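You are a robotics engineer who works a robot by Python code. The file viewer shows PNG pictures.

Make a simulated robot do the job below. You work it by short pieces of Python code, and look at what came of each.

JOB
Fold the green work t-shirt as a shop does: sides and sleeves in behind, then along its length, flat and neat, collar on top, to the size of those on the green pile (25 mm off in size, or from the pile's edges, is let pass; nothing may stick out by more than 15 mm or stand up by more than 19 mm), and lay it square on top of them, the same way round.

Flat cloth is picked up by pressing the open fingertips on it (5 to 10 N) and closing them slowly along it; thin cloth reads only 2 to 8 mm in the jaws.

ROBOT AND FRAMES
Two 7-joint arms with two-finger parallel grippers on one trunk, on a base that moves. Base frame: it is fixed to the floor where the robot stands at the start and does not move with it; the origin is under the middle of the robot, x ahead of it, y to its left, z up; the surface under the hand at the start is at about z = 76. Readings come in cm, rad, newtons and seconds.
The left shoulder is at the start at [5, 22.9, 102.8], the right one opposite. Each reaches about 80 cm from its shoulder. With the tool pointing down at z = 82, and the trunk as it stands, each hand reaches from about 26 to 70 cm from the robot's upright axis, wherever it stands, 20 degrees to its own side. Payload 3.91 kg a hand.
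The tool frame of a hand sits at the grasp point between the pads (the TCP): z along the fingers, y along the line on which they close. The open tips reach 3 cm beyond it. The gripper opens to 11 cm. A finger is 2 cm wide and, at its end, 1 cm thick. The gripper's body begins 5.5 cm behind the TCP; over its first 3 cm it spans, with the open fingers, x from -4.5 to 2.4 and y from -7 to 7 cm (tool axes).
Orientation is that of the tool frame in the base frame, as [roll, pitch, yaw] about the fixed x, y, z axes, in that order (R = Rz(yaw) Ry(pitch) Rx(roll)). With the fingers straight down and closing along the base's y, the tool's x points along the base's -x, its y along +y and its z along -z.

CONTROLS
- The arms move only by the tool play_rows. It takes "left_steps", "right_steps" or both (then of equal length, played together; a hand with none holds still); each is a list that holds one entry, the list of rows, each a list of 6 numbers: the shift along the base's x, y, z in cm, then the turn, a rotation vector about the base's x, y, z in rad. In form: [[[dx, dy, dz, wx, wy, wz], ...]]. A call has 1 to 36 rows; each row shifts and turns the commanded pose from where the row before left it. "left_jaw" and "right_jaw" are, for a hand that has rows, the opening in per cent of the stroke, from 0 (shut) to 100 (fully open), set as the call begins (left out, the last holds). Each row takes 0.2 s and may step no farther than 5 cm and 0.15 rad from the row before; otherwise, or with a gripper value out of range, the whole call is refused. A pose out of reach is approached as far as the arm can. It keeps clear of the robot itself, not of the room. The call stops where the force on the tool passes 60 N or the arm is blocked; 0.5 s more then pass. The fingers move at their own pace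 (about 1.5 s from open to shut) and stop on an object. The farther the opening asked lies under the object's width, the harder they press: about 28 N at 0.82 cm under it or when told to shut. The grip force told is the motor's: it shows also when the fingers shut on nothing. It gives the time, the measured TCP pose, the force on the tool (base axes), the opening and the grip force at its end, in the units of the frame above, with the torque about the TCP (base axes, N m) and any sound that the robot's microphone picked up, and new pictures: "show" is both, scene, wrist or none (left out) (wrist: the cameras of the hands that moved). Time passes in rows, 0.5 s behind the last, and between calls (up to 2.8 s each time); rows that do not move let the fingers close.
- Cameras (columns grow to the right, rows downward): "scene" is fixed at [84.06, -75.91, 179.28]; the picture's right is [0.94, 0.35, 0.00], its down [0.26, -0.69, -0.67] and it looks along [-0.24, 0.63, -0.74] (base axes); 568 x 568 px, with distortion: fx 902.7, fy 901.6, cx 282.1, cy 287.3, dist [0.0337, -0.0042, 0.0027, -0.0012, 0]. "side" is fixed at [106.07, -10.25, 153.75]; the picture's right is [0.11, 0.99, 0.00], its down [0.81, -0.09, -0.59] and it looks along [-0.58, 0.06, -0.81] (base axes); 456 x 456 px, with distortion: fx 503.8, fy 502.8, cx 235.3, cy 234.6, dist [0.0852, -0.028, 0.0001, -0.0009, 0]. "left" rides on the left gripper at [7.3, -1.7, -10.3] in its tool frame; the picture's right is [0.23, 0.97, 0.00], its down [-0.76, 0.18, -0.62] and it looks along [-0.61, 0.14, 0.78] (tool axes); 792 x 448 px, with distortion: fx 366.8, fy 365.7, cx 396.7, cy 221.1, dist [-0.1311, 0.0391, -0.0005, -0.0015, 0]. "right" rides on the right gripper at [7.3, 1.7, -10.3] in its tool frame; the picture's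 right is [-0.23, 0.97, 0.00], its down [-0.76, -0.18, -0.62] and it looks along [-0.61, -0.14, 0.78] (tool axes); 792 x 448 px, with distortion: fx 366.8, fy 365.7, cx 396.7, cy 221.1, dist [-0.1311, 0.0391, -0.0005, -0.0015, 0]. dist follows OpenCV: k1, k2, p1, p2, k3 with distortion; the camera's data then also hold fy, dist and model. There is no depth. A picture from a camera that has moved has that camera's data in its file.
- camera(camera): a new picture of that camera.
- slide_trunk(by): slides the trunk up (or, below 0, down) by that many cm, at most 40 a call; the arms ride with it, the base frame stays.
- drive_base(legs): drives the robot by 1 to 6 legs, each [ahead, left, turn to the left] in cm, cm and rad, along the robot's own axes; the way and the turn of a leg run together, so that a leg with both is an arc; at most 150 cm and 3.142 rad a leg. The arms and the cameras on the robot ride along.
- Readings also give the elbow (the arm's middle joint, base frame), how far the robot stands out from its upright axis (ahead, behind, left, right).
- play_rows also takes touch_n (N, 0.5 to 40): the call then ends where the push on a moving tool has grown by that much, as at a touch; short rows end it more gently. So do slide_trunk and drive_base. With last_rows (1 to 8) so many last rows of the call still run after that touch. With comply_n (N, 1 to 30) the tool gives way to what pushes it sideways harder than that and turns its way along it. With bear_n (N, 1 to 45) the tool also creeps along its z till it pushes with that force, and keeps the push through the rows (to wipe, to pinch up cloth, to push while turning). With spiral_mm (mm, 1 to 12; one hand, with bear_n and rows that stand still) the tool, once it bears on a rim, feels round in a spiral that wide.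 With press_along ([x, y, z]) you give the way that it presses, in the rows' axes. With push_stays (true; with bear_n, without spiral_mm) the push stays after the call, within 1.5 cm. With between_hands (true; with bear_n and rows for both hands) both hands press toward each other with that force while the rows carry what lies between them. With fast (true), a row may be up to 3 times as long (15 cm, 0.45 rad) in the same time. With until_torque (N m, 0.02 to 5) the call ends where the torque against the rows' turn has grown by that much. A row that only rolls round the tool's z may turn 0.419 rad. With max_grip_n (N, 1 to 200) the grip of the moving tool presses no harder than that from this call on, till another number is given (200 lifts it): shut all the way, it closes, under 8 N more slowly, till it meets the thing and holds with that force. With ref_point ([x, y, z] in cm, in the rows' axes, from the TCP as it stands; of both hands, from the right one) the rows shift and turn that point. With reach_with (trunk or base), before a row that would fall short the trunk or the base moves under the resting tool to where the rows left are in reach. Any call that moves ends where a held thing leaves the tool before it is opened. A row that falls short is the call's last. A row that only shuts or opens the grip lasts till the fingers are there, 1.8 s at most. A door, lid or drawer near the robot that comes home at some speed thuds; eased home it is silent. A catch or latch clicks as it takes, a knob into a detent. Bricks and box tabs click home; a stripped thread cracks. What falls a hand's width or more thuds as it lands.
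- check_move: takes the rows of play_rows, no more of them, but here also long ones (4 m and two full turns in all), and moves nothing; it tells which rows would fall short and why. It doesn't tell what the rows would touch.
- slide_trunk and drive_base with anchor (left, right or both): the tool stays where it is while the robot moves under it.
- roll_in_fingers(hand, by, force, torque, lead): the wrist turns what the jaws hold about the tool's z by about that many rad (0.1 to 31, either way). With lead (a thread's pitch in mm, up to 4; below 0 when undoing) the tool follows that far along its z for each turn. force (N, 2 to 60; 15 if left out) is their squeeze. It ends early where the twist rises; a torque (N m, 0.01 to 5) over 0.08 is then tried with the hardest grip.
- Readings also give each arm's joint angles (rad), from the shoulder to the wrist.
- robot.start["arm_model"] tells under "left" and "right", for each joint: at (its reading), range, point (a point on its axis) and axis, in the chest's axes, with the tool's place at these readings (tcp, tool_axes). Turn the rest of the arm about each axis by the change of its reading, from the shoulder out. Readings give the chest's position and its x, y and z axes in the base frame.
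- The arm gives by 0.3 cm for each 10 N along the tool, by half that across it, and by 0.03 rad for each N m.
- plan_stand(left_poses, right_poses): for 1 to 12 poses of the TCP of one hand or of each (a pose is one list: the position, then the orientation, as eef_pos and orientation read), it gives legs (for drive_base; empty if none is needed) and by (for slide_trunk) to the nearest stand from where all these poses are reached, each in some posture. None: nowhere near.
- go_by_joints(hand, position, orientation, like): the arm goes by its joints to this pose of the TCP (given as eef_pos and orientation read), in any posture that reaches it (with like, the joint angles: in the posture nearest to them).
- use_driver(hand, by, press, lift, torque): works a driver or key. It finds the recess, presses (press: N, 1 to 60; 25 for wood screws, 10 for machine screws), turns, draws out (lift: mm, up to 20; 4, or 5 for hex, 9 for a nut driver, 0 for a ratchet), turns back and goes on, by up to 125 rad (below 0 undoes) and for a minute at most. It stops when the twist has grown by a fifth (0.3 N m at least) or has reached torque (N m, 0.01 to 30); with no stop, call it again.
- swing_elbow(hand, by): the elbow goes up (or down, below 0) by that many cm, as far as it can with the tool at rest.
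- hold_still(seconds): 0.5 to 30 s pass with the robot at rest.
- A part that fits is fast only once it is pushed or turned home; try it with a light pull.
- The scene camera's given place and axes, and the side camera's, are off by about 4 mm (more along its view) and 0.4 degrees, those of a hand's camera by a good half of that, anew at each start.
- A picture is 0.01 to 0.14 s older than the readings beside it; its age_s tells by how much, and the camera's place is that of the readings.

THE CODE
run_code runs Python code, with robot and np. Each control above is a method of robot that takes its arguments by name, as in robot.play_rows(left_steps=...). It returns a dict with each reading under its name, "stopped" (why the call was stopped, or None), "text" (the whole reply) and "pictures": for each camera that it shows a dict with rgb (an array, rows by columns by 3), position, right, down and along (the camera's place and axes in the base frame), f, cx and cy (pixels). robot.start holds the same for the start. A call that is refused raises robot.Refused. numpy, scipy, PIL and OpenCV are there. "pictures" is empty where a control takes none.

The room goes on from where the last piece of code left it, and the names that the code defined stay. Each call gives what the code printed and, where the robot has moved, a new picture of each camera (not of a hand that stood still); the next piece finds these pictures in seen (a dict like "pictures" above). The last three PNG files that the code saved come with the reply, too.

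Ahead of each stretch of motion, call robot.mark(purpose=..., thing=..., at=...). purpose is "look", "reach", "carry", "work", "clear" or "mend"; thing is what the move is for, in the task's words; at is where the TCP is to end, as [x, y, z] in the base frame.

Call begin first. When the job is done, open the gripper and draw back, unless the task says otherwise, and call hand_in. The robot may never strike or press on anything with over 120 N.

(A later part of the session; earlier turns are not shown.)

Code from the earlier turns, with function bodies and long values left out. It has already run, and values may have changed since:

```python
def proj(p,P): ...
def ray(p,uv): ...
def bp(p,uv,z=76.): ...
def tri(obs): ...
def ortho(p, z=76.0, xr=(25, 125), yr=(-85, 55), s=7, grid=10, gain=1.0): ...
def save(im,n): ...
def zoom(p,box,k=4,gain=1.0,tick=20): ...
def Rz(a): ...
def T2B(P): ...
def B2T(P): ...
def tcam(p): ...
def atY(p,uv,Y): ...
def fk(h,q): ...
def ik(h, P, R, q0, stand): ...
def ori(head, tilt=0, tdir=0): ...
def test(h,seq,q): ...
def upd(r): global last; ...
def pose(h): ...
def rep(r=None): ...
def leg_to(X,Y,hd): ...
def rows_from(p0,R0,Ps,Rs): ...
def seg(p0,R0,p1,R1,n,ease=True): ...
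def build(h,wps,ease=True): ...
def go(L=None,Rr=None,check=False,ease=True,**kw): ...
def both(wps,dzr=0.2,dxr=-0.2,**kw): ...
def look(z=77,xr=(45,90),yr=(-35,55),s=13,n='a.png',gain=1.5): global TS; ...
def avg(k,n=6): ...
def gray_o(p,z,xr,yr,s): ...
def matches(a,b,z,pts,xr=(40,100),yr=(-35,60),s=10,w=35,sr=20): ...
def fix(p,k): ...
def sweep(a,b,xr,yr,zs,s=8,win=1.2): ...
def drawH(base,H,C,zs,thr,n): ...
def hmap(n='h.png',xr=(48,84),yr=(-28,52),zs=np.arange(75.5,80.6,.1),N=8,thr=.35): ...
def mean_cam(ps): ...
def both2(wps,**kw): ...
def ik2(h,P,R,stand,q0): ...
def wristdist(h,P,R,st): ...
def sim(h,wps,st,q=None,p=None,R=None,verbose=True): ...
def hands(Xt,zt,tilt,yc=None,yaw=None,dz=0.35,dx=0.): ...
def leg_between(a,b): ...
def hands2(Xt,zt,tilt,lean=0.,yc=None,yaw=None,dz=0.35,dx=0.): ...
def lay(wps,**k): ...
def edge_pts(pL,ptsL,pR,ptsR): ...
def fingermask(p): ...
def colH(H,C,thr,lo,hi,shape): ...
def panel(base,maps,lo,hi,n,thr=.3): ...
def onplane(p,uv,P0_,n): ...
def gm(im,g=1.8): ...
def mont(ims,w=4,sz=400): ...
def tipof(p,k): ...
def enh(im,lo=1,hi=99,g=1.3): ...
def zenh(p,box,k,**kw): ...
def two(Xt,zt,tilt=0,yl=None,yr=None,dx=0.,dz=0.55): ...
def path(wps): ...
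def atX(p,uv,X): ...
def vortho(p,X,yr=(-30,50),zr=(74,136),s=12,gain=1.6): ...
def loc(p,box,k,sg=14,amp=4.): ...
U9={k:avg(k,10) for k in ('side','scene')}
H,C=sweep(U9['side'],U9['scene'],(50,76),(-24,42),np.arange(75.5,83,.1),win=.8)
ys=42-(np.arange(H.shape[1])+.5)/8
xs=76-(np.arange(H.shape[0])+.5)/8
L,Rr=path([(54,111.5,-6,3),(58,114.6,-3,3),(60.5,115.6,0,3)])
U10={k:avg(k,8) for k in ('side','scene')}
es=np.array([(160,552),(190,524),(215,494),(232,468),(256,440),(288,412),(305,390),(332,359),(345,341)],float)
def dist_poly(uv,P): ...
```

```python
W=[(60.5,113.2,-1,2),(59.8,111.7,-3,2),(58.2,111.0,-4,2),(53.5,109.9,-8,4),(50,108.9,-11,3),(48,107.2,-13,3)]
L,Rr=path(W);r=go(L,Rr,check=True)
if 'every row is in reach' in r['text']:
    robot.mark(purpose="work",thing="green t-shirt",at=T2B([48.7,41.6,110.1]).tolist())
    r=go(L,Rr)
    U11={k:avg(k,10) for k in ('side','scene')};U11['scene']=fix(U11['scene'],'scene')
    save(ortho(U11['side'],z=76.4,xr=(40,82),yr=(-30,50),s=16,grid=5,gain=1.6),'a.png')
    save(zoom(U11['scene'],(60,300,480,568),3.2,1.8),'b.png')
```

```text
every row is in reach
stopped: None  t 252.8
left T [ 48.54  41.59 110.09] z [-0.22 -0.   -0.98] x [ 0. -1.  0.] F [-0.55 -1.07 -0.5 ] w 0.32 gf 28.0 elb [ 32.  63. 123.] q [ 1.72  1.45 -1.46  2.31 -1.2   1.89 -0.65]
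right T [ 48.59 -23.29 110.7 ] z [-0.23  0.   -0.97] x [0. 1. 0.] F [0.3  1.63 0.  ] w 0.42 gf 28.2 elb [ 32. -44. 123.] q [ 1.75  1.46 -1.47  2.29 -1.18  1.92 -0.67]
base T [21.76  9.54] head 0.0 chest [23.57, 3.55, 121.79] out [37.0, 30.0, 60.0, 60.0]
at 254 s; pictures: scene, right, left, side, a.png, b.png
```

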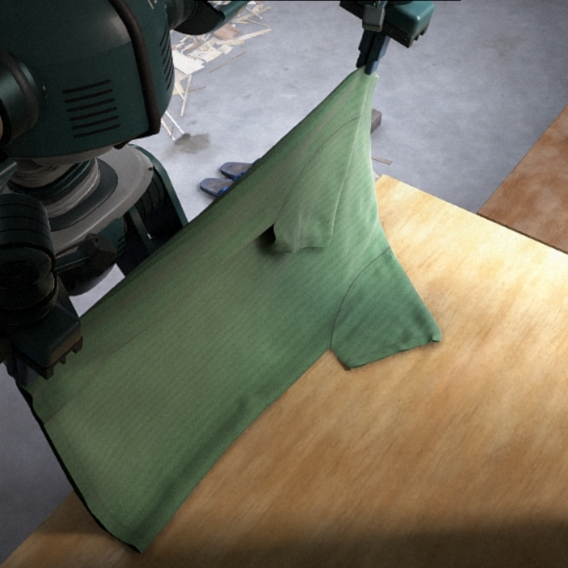

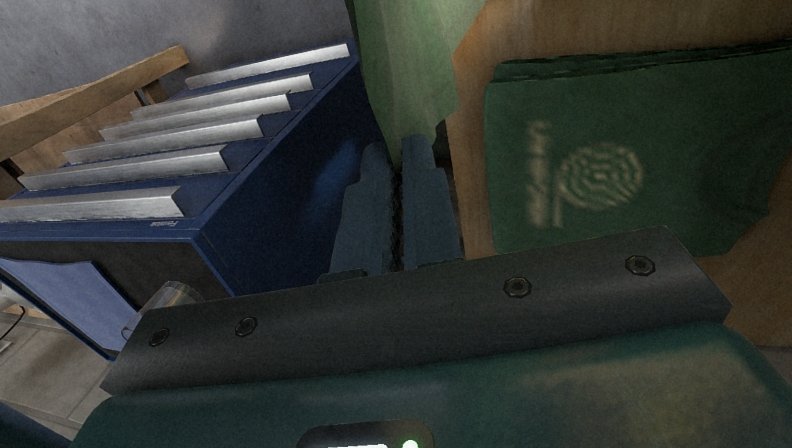

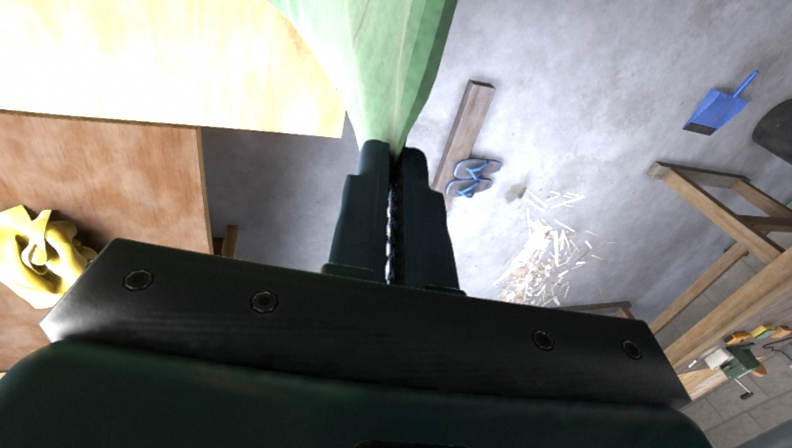

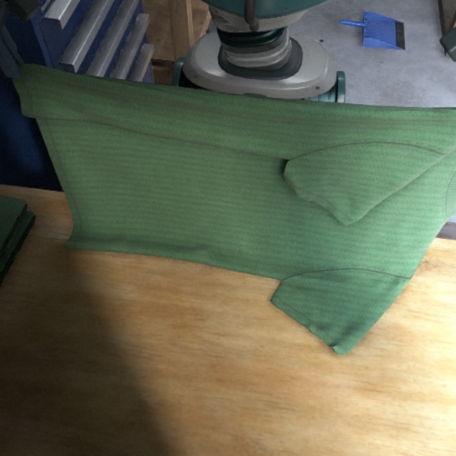

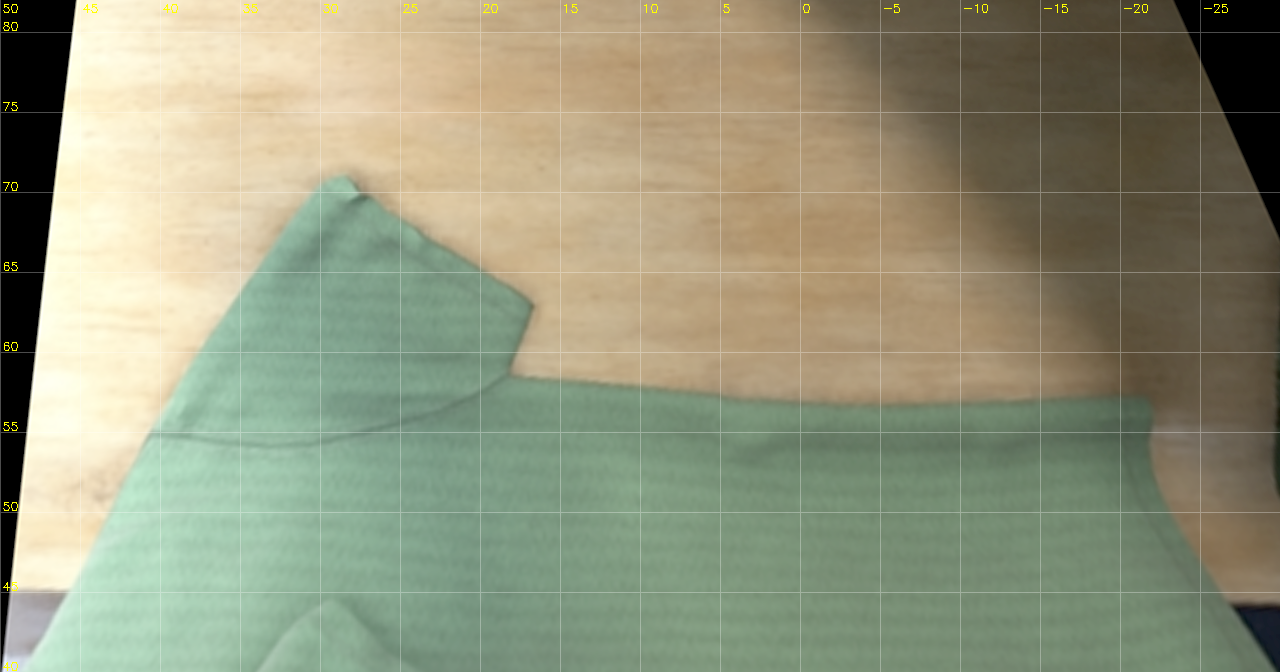

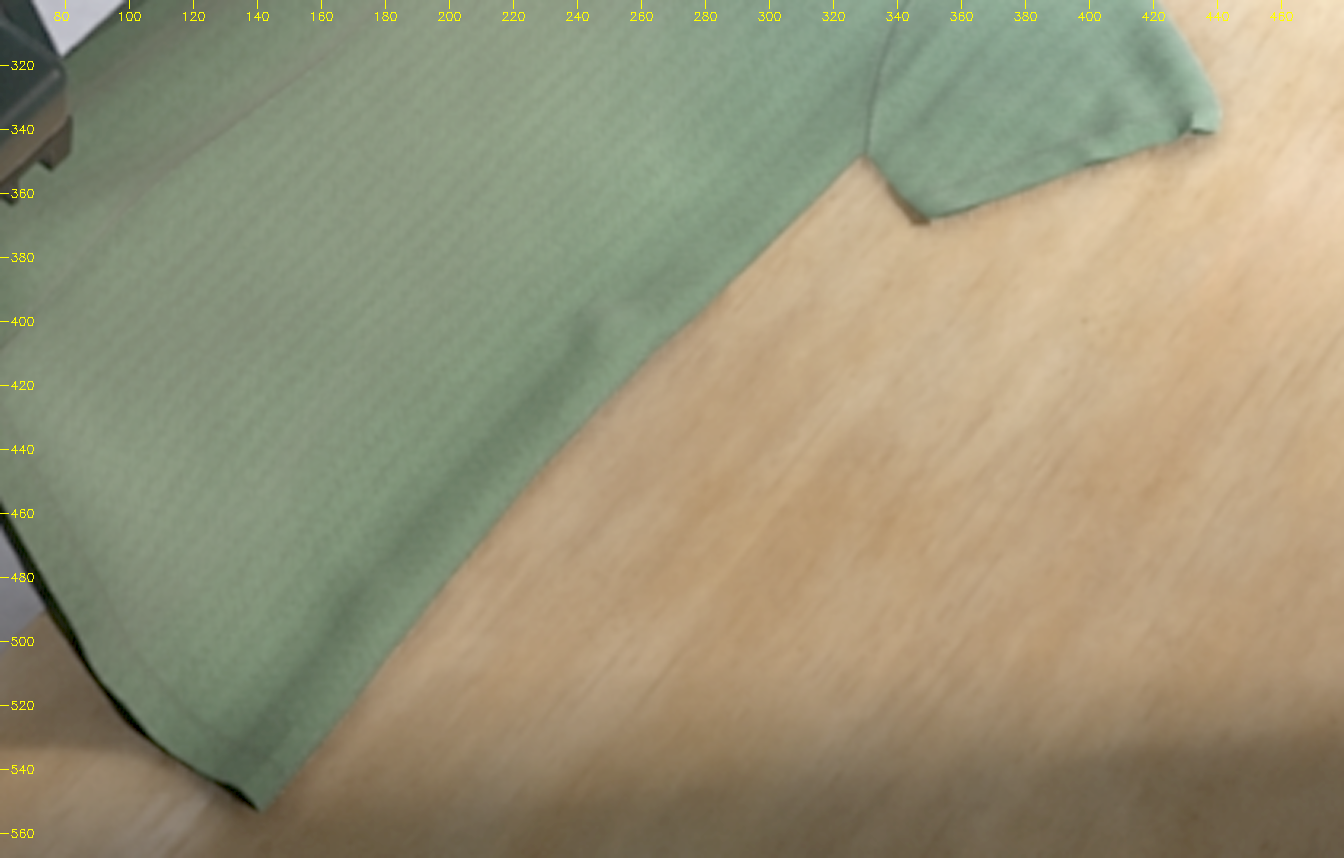

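```python
U11={k:avg(k,20) for k in ('side','scene')};U11['scene']=fix(U11['scene'],'scene')
H,C=sweep(U11['side'],U11['scene'],(46,76),(-24,42),np.arange(75.5,83,.1),win=.7)
ys=42-(np.arange(H.shape[1])+.5)/8;xs=76-(np.arange(H.shape[0])+.5)/8
for y in (30,22,15,8,2,-4,-10,-16):
    j=np.abs(ys-y).argmin();print(y,[(x,round(float(H[np.abs(xs-x).argmin(),j]),1) if C[np.abs(xs-x).argmin(),j]>.3 else None) for x in (51,52,53,54,55,56,57,58,60,64,68)])
save(loc(U11['scene'],(60,380,290,568),5,sg=10,amp=5),'a.png');save(loc(U11['side'],(50,215,300,300),5,sg=10,amp=5),'b.png')
print(tri([(U11['scene'],(140,552.5)),(U11['side'],(67,247))]))
```

```text
30 [(51, 81.3), (52, 80.1), (53, 80.0), (54, 76.8), (55, 76.6), (56, 76.3), (57, 76.3), (58, 76.3), (60, 76.3), (64, 76.3), (68, 77.3)]
22 [(51, 82.1), (52, 78.8), (53, 77.6), (54, 76.9), (55, 76.8), (56, 76.7), (57, 76.7), (58, 76.6), (60, 76.5), (64, 76.4), (68, 76.0)]
15 [(51, 79.4), (52, 79.2), (53, 77.3), (54, 77.1), (55, 76.6), (56, 76.5), (57, 76.4), (58, 76.4), (60, 76.0), (64, 75.9), (68, 76.1)]
8 [(51, 80.7), (52, 78.8), (53, 77.4), (54, 76.7), (55, 76.5), (56, 76.5), (57, 76.6), (58, 76.6), (60, 76.0), (64, 76.0), (68, 76.0)]
2 [(51, 81.0), (52, 79.2), (53, 77.4), (54, 77.4), (55, 77.5), (56, 77.6), (57, 77.6), (58, 77.8), (60, 76.1), (64, 76.2), (68, 76.1)]
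-4 [(51, 80.8), (52, 78.9), (53, 78.0), (54, 77.7), (55, 77.0), (56, 77.0), (57, 77.4), (58, 77.5), (60, 76.2), (64, 76.1), (68, 76.1)]
-10 [(51, 81.3), (52, 78.4), (53, 77.5), (54, 77.4), (55, 76.9), (56, 76.8), (57, 76.8), (58, 76.6), (60, 76.1), (64, 76.3), (68, 76.2)]
-16 [(51, 81.1), (52, 79.7), (53, 77.8), (54, 77.3), (55, 77.3), (56, 77.6), (57, 77.5), (58, 77.4), (60, 76.2), (64, 76.3), (68, None)]
(array([ 57.11, -21.63,  76.23]), [array([-0.2, -0.3]), array([-0.1,  0.2])])
at 254 s; pictures: a.png, b.png
```

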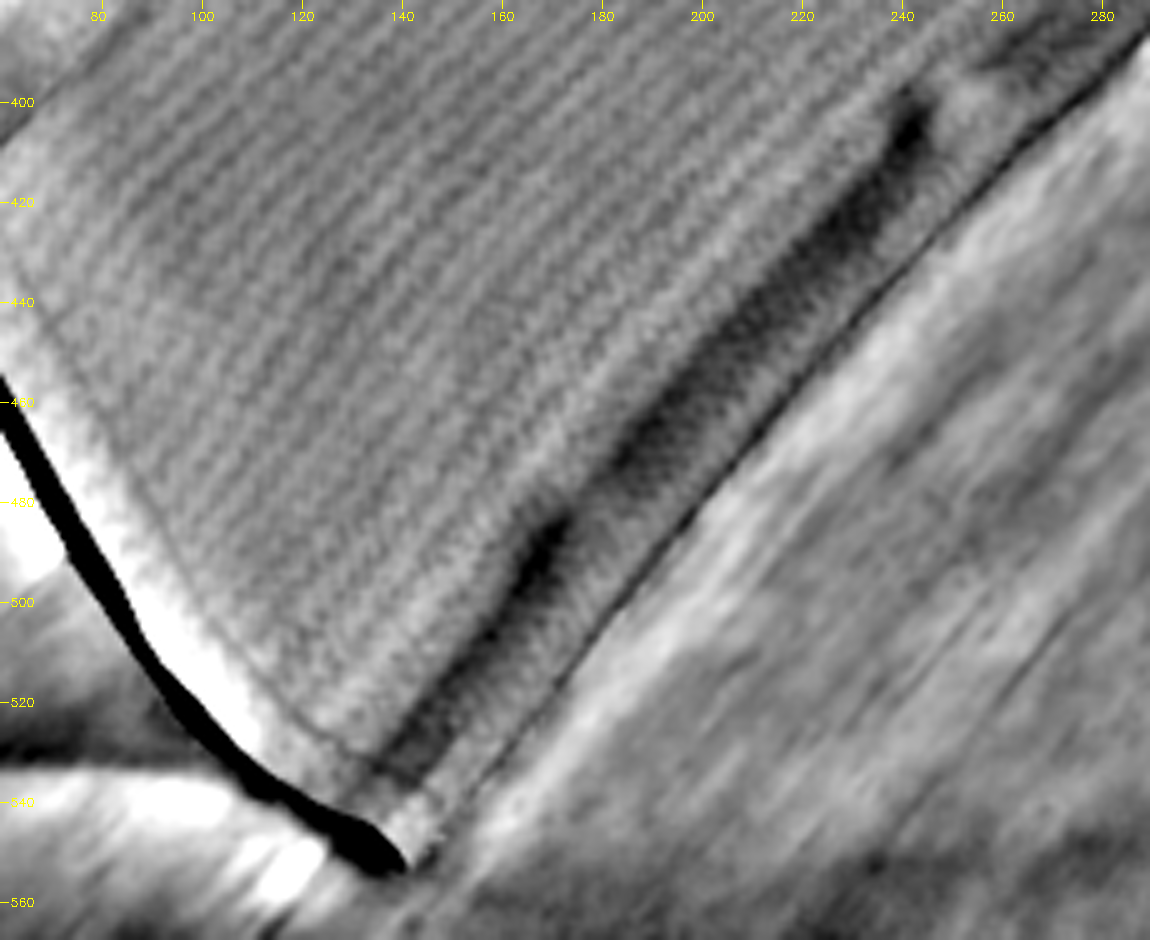

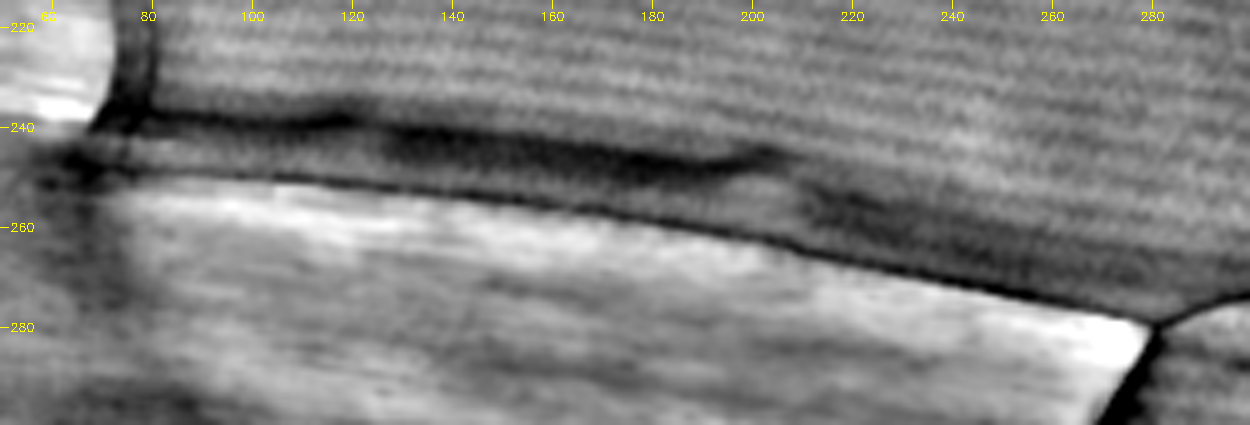

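```python
save(np.hstack([loc(U11['side'],(265,140,400,240),5.5,sg=10,amp=6),loc(U11['scene'],(250,190,360,290),5.5,sg=10,amp=6)]),'a.png')
save(np.hstack([loc(U11['side'],(0,55,120,155),5.5,sg=10,amp=4),loc(U11['scene'],(0,360,120,460),5.5,sg=10,amp=4)]),'b.png')
for n_,u,v in (('tip',(321,248),(346,224)),('armpit',(274,226),(288,160)),('hemflap',(43,428),(24,118))):
    print(n_,tri([(U11['scene'],u),(U11['side'],v)]))
```

```text
tip (array([50.04, 28.21, 83.67]), [array([0.1, 0.1]), array([ 0.1, -0.1])])
armpit (array([49.55, 16.88, 97.03]), [array([-0.5, -1.3]), array([-0.5,  1.1])])
hemflap (array([ 49.68, -24.26, 100.1 ]), [array([-0.5, -1. ]), array([-0.3,  0.7])])
at 254 s; pictures: a.png, b.png
```

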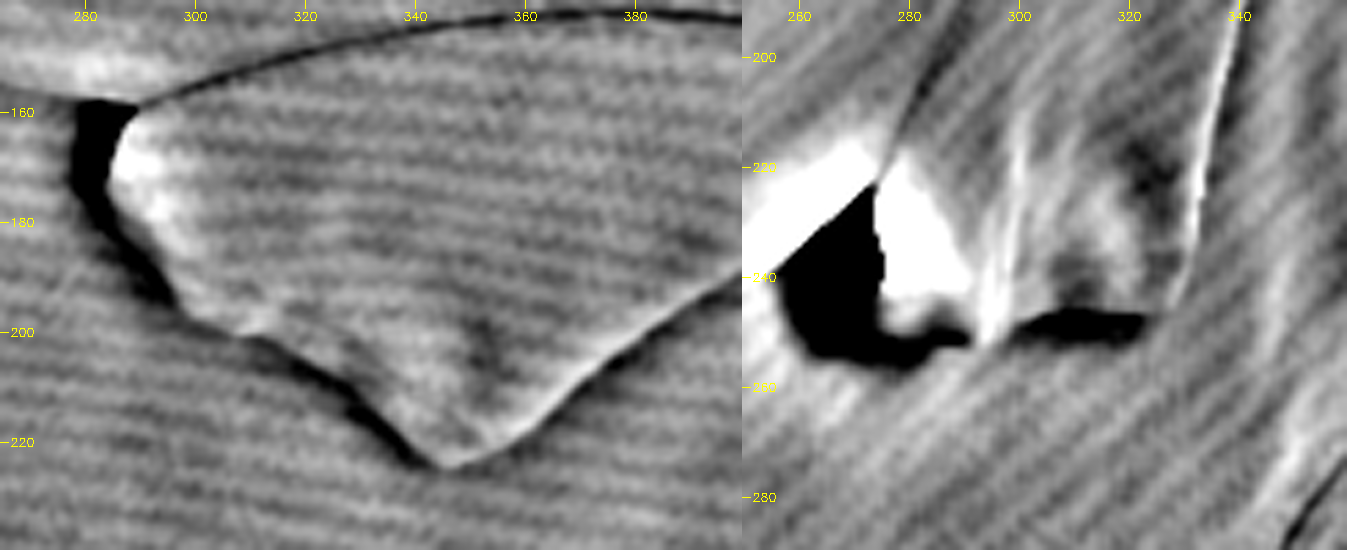

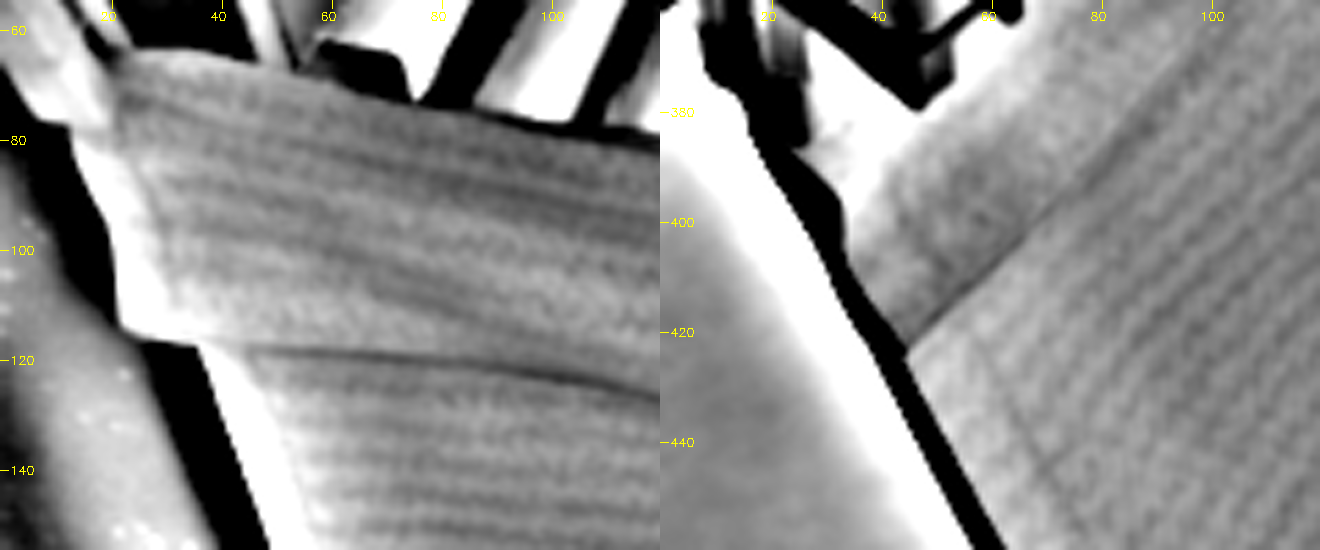

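```python
def hw(X,h,t,n,dx,**k): return (X,75.75+h,t,n,dict(dx=dx,**k))
W=[hw(47.0,27,-14,3,.5),hw(46.8,24.8,-15,2,.7),hw(47.9,24.1,-15,1,.8),hw(51,23.2,-16,3,1.0),hw(56.8,19.6,-18,4,1.6),hw(60.5,15.2,-18,4,2.0),hw(62.5,11.9,-18,3,2.3)]
L,Rr=path(W);r=go(L,Rr,check=True)
if 'every row is in reach' in r['text']:
    robot.mark(purpose="work",thing="green t-shirt",at=T2B([74.4,41.2,80.3]).tolist())
    r=go(L,Rr)
    U12={k:avg(k,10) for k in ('side','scene')};U12['scene']=fix(U12['scene'],'scene')
    save(zoom(U12['side'],(0,170,456,370),3.2,1.8),'a.png')
    save(zoom(U12['scene'],(60,180,500,568),2.6,1.8),'b.png')
```

```text
every row is in reach
stopped: None  t 258.3
left T [64.59 41.54 90.51] z [-0.31 -0.   -0.95] x [ 0. -1.  0.] F [-0.62 -0.78 -0.1 ] w 0.32 gf 28.1 elb [ 46.  56. 118.] q [ 1.39  0.95 -1.73  1.55 -1.49  1.52 -0.99]
right T [ 62.33 -23.4   91.07] z [-0.3   0.   -0.95] x [-0.  1.  0.] F [-0.09  1.53  0.1 ] w 0.42 gf 28.1 elb [ 44. -39. 118.] q [ 1.39  1.04 -1.73  1.66 -1.51  1.51 -0.96]
base T [21.76  9.54] head 0.0 chest [23.57, 3.55, 121.82] out [54.0, 30.0, 54.0, 55.0]
at 260 s; pictures: scene, right, left, side, a.png, b.png
```

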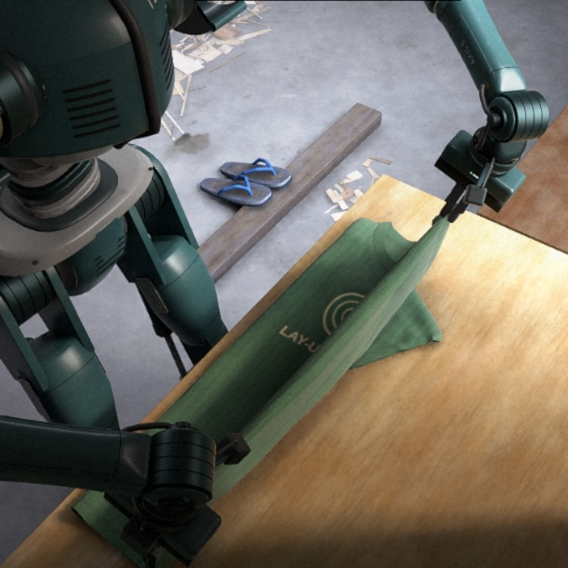

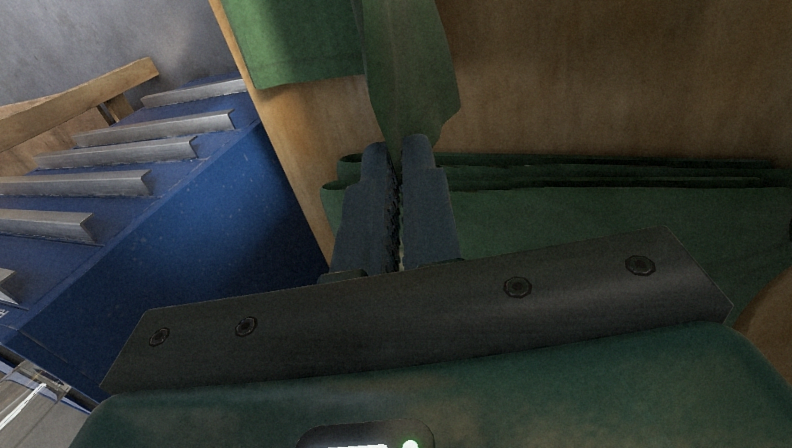

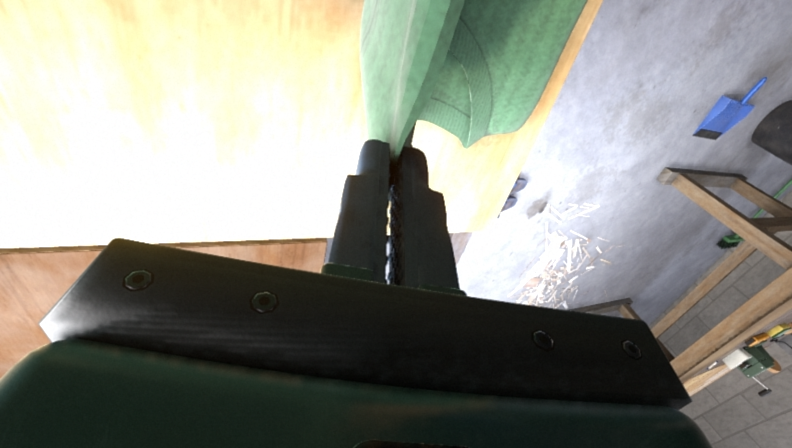

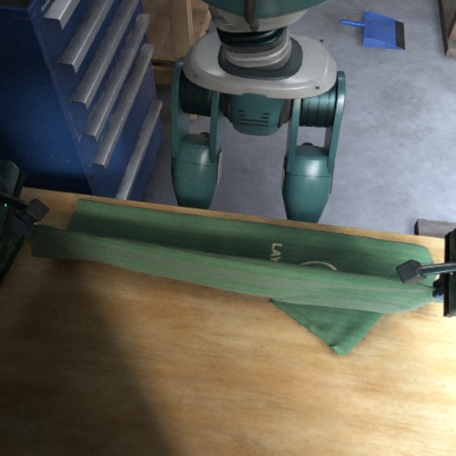

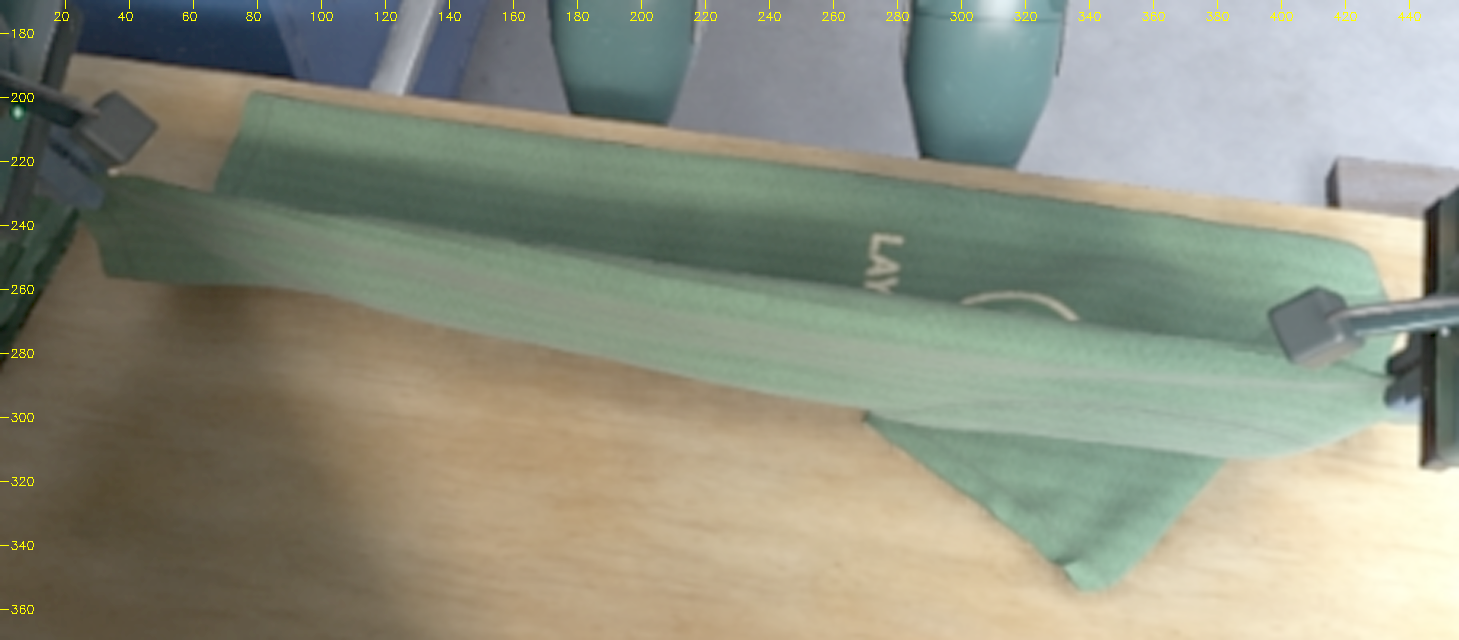

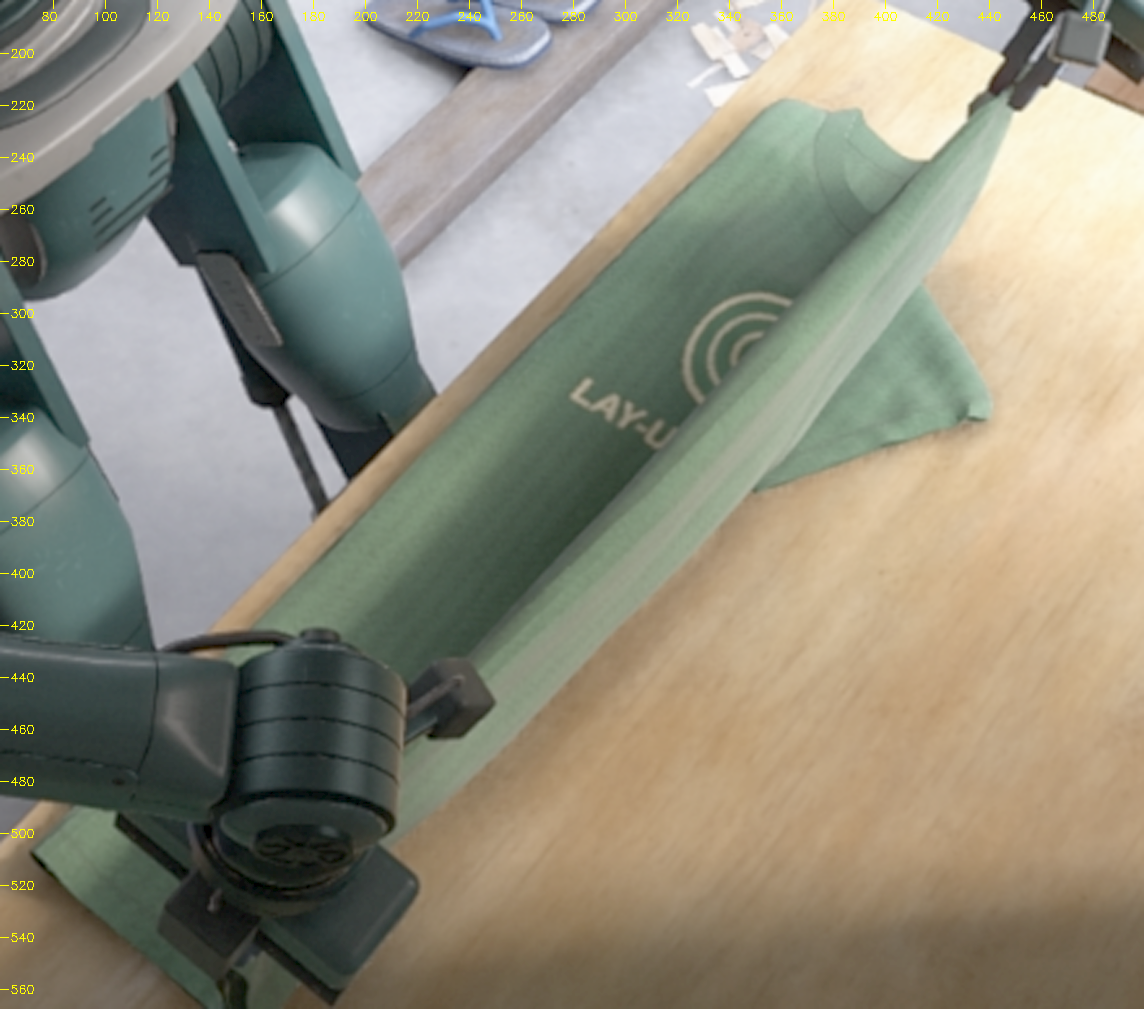

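```python
save(ortho(U12['side'],z=77.4,xr=(42,76),yr=(-28,50),s=18,grid=2,gain=1.6),'a.png')
H,C=sweep(U12['side'],U12['scene'],(46,62),(-24,46),np.arange(75.5,82,.1),win=.8)
ys=46-(np.arange(H.shape[1])+.5)/8;xs=62-(np.arange(H.shape[0])+.5)/8
for y in (40,35,30,26,22,18,15,8,2,-4,-10):
    j=np.abs(ys-y).argmin();print(y,[(x,round(float(H[np.abs(xs-x).argmin(),j]),1) if C[np.abs(xs-x).argmin(),j]>.3 else None) for x in (49,50,51,52,53,54,55,56,57)])
print(tri([(U12['scene'],(72,507)),(U12['side'],(78,198.5))]))
```

```text
40 [(49, 76.8), (50, 77.3), (51, 77.8), (52, 78.0), (53, 78.0), (54, 75.9), (55, 76.0), (56, 81.3), (57, 81.2)]
35 [(49, 77.0), (50, 77.0), (51, 76.8), (52, 76.8), (53, 76.8), (54, 76.8), (55, 76.9), (56, 76.9), (57, None)]
30 [(49, 77.2), (50, 77.3), (51, 77.4), (52, 77.6), (53, 77.9), (54, 78.1), (55, None), (56, None), (57, None)]
26 [(49, 77.4), (50, 77.2), (51, 77.1), (52, 77.1), (53, 77.1), (54, 77.5), (55, 78.2), (56, 78.6), (57, None)]
22 [(49, 77.7), (50, 76.9), (51, 76.9), (52, 76.8), (53, 76.9), (54, 77.2), (55, 77.3), (56, 81.9), (57, None)]
18 [(49, 77.2), (50, 77.1), (51, 76.8), (52, 76.7), (53, 76.7), (54, 76.8), (55, 77.0), (56, None), (57, None)]
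15 [(49, 77.5), (50, 77.0), (51, 76.8), (52, 76.8), (53, 76.8), (54, 76.8), (55, 76.7), (56, None), (57, 80.4)]
8 [(49, 77.1), (50, 76.9), (51, 76.8), (52, 76.9), (53, 77.1), (54, 77.3), (55, 77.3), (56, 81.9), (57, 81.9)]
2 [(49, 77.1), (50, 77.1), (51, 77.5), (52, 77.0), (53, 77.3), (54, None), (55, 81.7), (56, 81.8), (57, None)]
-4 [(49, 78.2), (50, 78.4), (51, 78.5), (52, 81.9), (53, 81.9), (54, None), (55, 81.9), (56, 81.9), (57, None)]
-10 [(49, None), (50, None), (51, None), (52, None), (53, 76.5), (54, 77.7), (55, 78.2), (56, 75.5), (57, None)]
(array([ 46.97, -22.49,  78.03]), [array([-0.2, -0.4]), array([-0.1,  0.3])])
at 260 s; pictures: a.png
```

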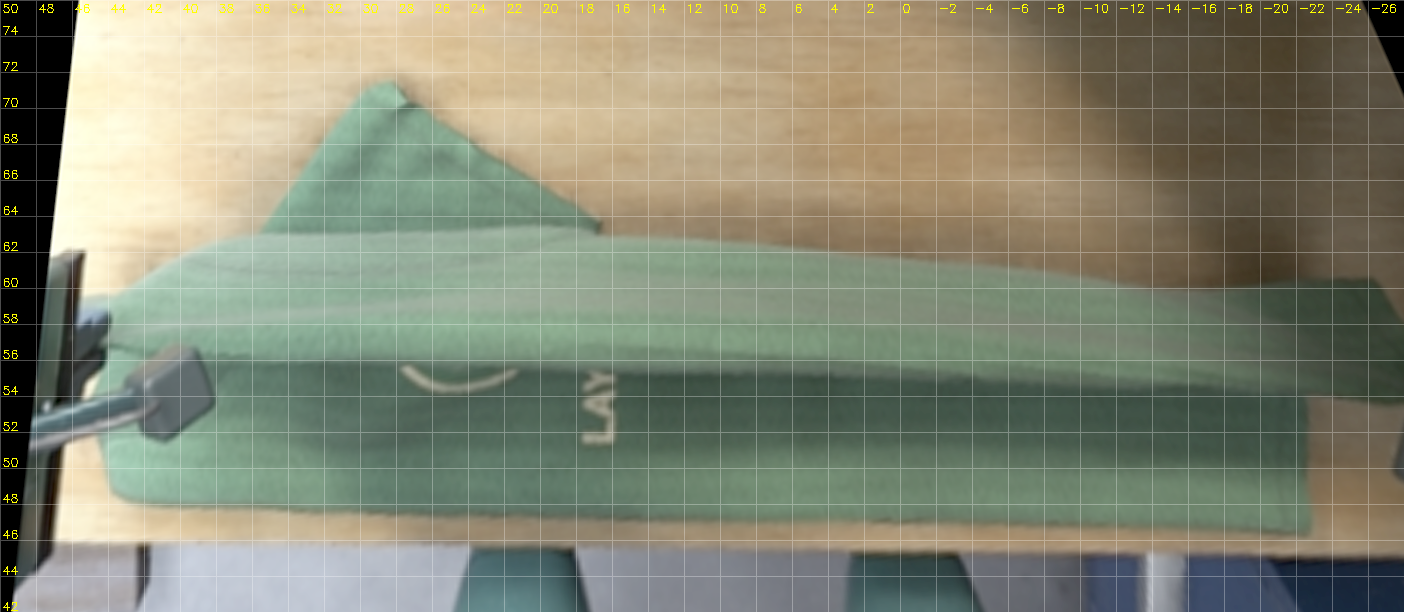

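```python
W=[hw(66,11.4,-17,3,2.3),hw(72.8,7.4,-13,6,2.3),hw(75.3,4.4,-10,3,2.3,yl=41.5,yr=-23.2),hw(76.8,1.7,-8,4,2.3,yl=41.3,yr=-22.9)]
L,Rr=path(W);r=go(L,Rr,check=True)
if 'every row is in reach' in r['text']:
    r=go(L,Rr)
    A1,H1,C1=hmap('h.png',xr=(44,84),N=10)
    save(ortho(A1['side'],z=77.2,xr=(44,84),yr=(-28,50),s=18,grid=2,gain=1.6),'a.png')
```

```text
every row is in reach
stopped: None  t 263.1
left T [78.35 41.31 80.46] z [-0.14  0.   -0.99] x [ 0. -1. -0.] F [-1.09 -0.59  0.2 ] w 0.32 gf 27.5 elb [ 54.  44. 112.] q [ 1.21  0.45 -1.68  0.61 -1.52  1.29 -1.41]
right T [ 76.08 -22.94  80.93] z [-0.15  0.   -0.99] x [0. 1. 0.] F [0.12 0.34 0.6 ] w 0.42 gf 28.2 elb [ 52. -29. 113.] q [ 1.23  0.58 -1.71  0.85 -1.53  1.27 -1.29]
base T [21.76  9.54] head 0.0 chest [23.57, 3.55, 121.9] out [64.0, 30.0, 40.0, 44.0]
at 263 s; pictures: scene, right, left, side, h.png, a.png
```

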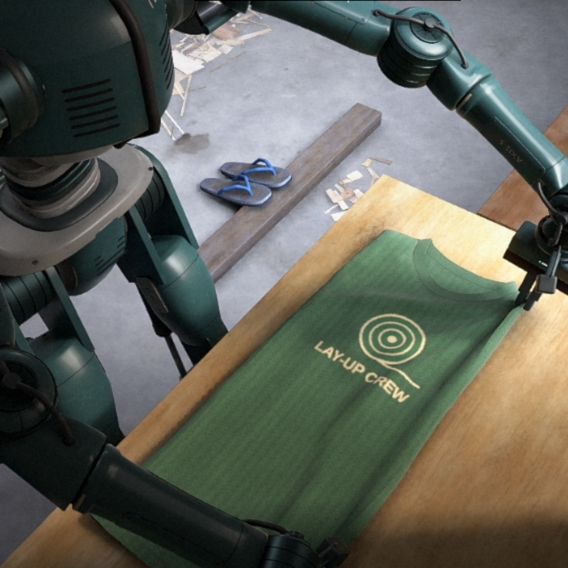

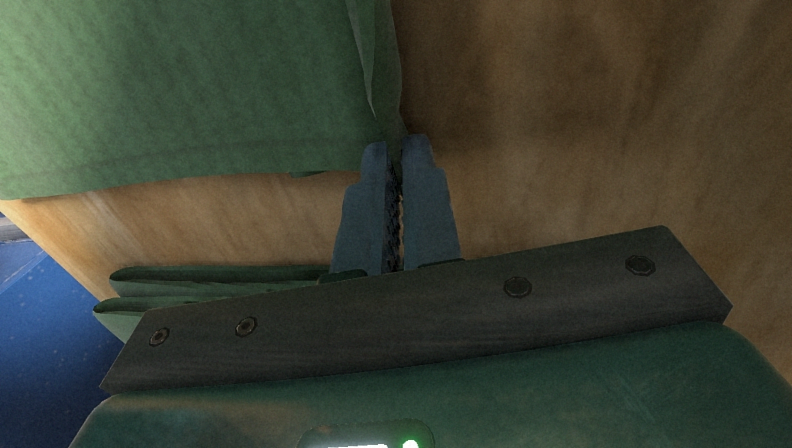

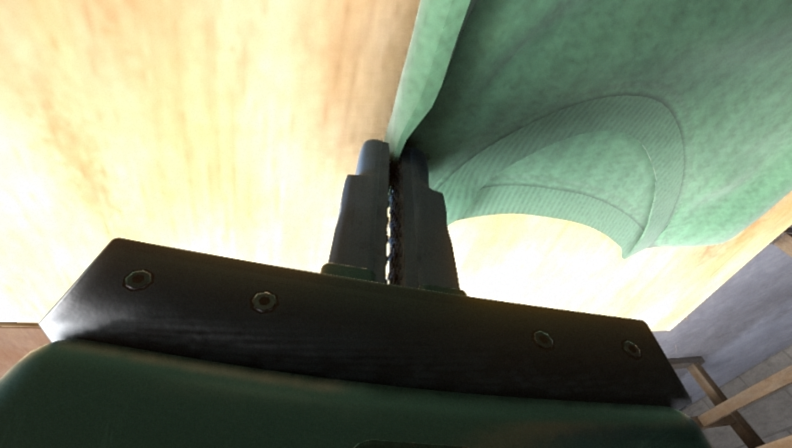

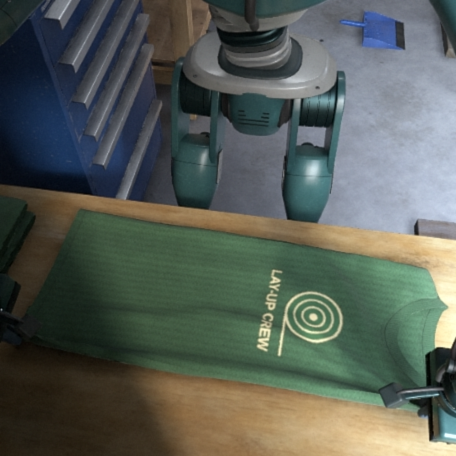

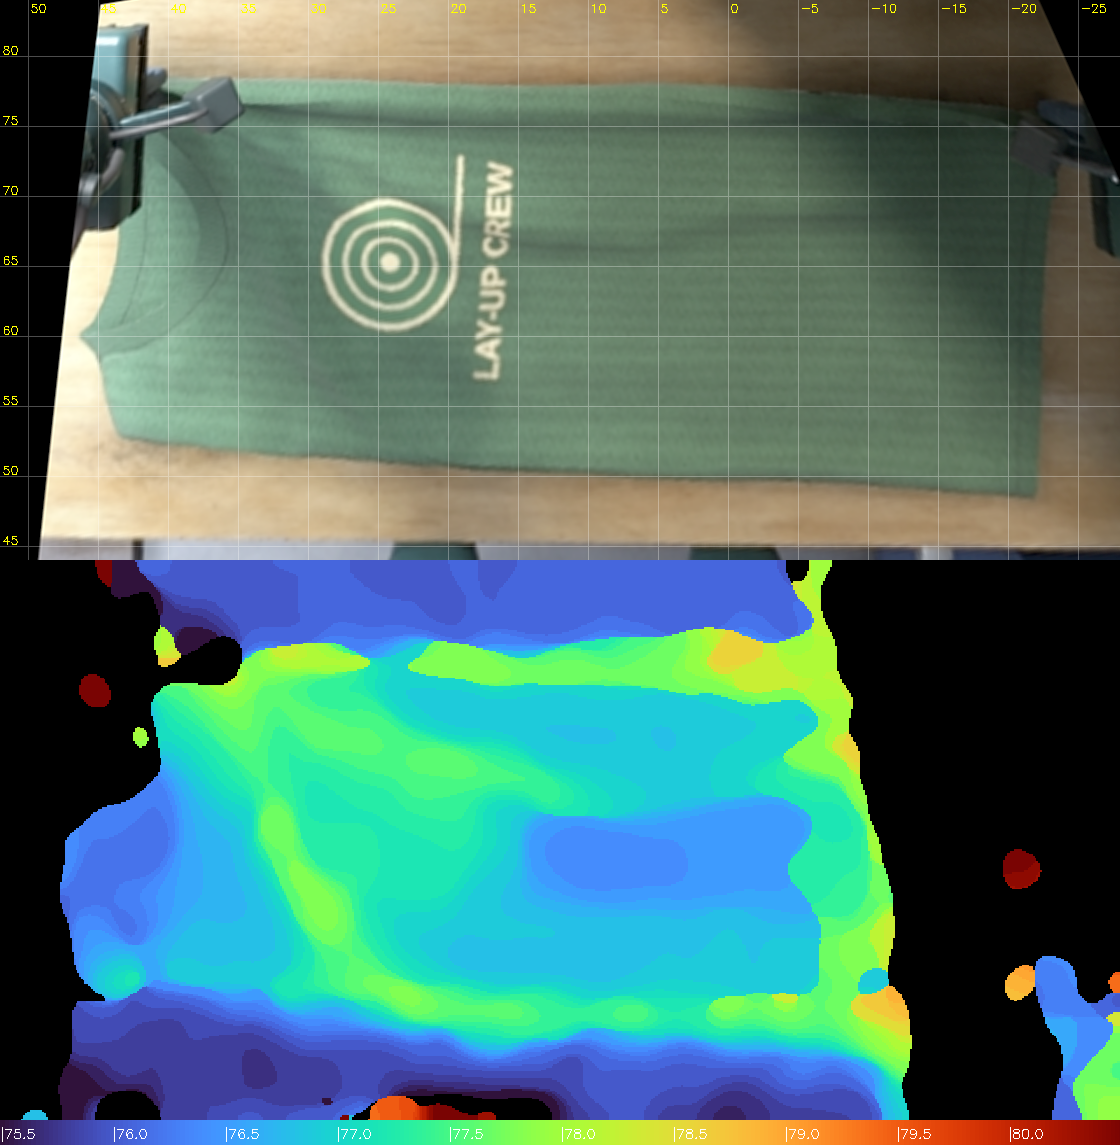

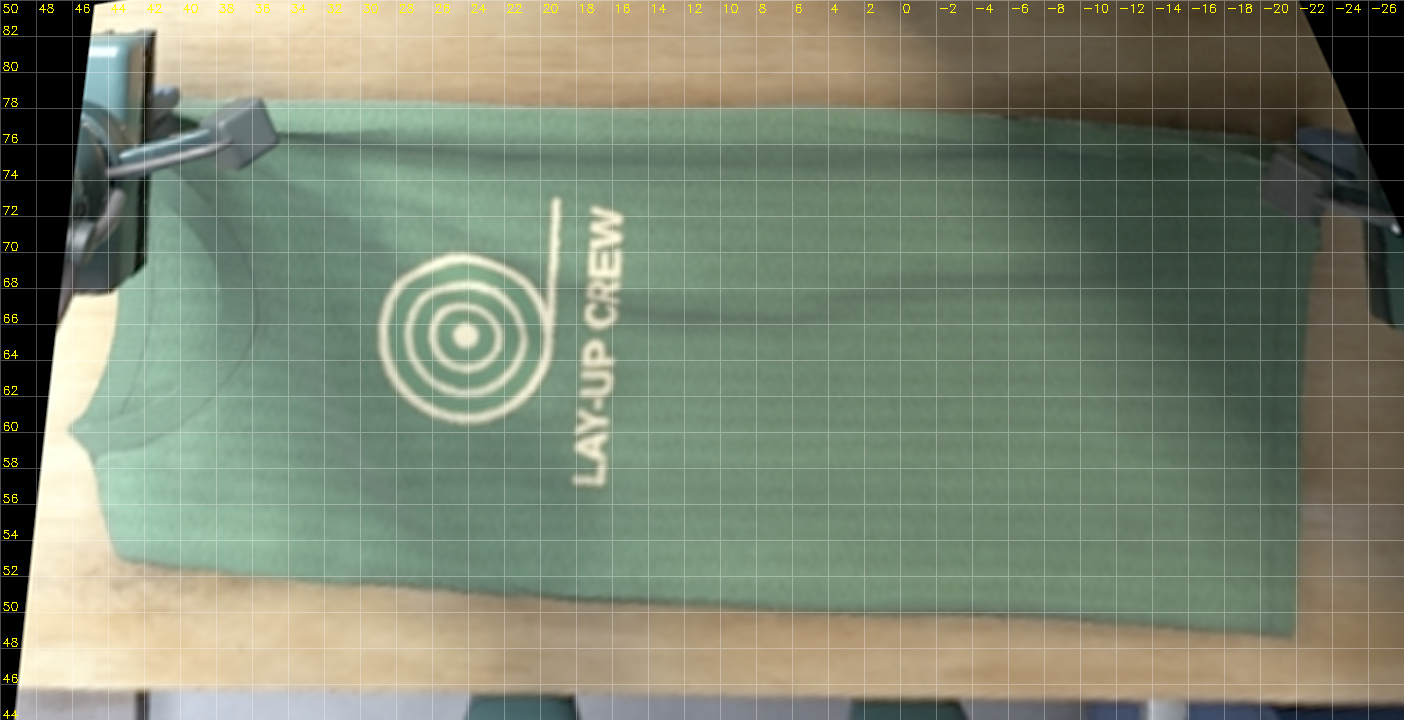

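```python
W=[hw(72.5,6,-11,3,2.6),hw(64.5,13.5,-15,4,3.0),hw(56,21.5,-15,4,3.4),hw(49.8,28,-14,4,3.6)]
L,Rr=path(W);r=go(L,Rr,check=True)
if 'every row is in reach' in r['text']:
    robot.mark(purpose="mend",thing="green t-shirt",at=T2B([52.3,41.6,106.7]).tolist())
    r=go(L,Rr)
    U13={k:avg(k,12) for k in ('side','scene')};U13['scene']=fix(U13['scene'],'scene')
    save(ortho(U13['side'],z=76.4,xr=(42,80),yr=(-28,50),s=18,grid=2,gain=1.6),'a.png')
    save(zoom(U13['scene'],(0,60,500,568),2,1.8),'b.png')
```

```text
every row is in reach
stopped: None  t 266.9
left T [ 52.24  41.62 106.59] z [-0.24  0.   -0.97] x [-0. -1. -0.] F [-0.62 -1.19 -0.3 ] w 0.32 gf 28.3 elb [ 35.  62. 123.] q [ 1.67  1.36 -1.56  2.19 -1.31  1.81 -0.72]
right T [ 48.65 -23.22 107.26] z [-0.24 -0.   -0.97] x [-0.  1.  0.] F [0.49 1.68 0.  ] w 0.42 gf 27.4 elb [ 32. -44. 122.] q [ 1.7   1.48 -1.55  2.31 -1.28  1.83 -0.69]
base T [21.76  9.54] head 0.0 chest [23.59, 3.55, 121.77] out [40.0, 30.0, 59.0, 60.0]
at 269 s; pictures: scene, right, left, side, a.png, b.png
```

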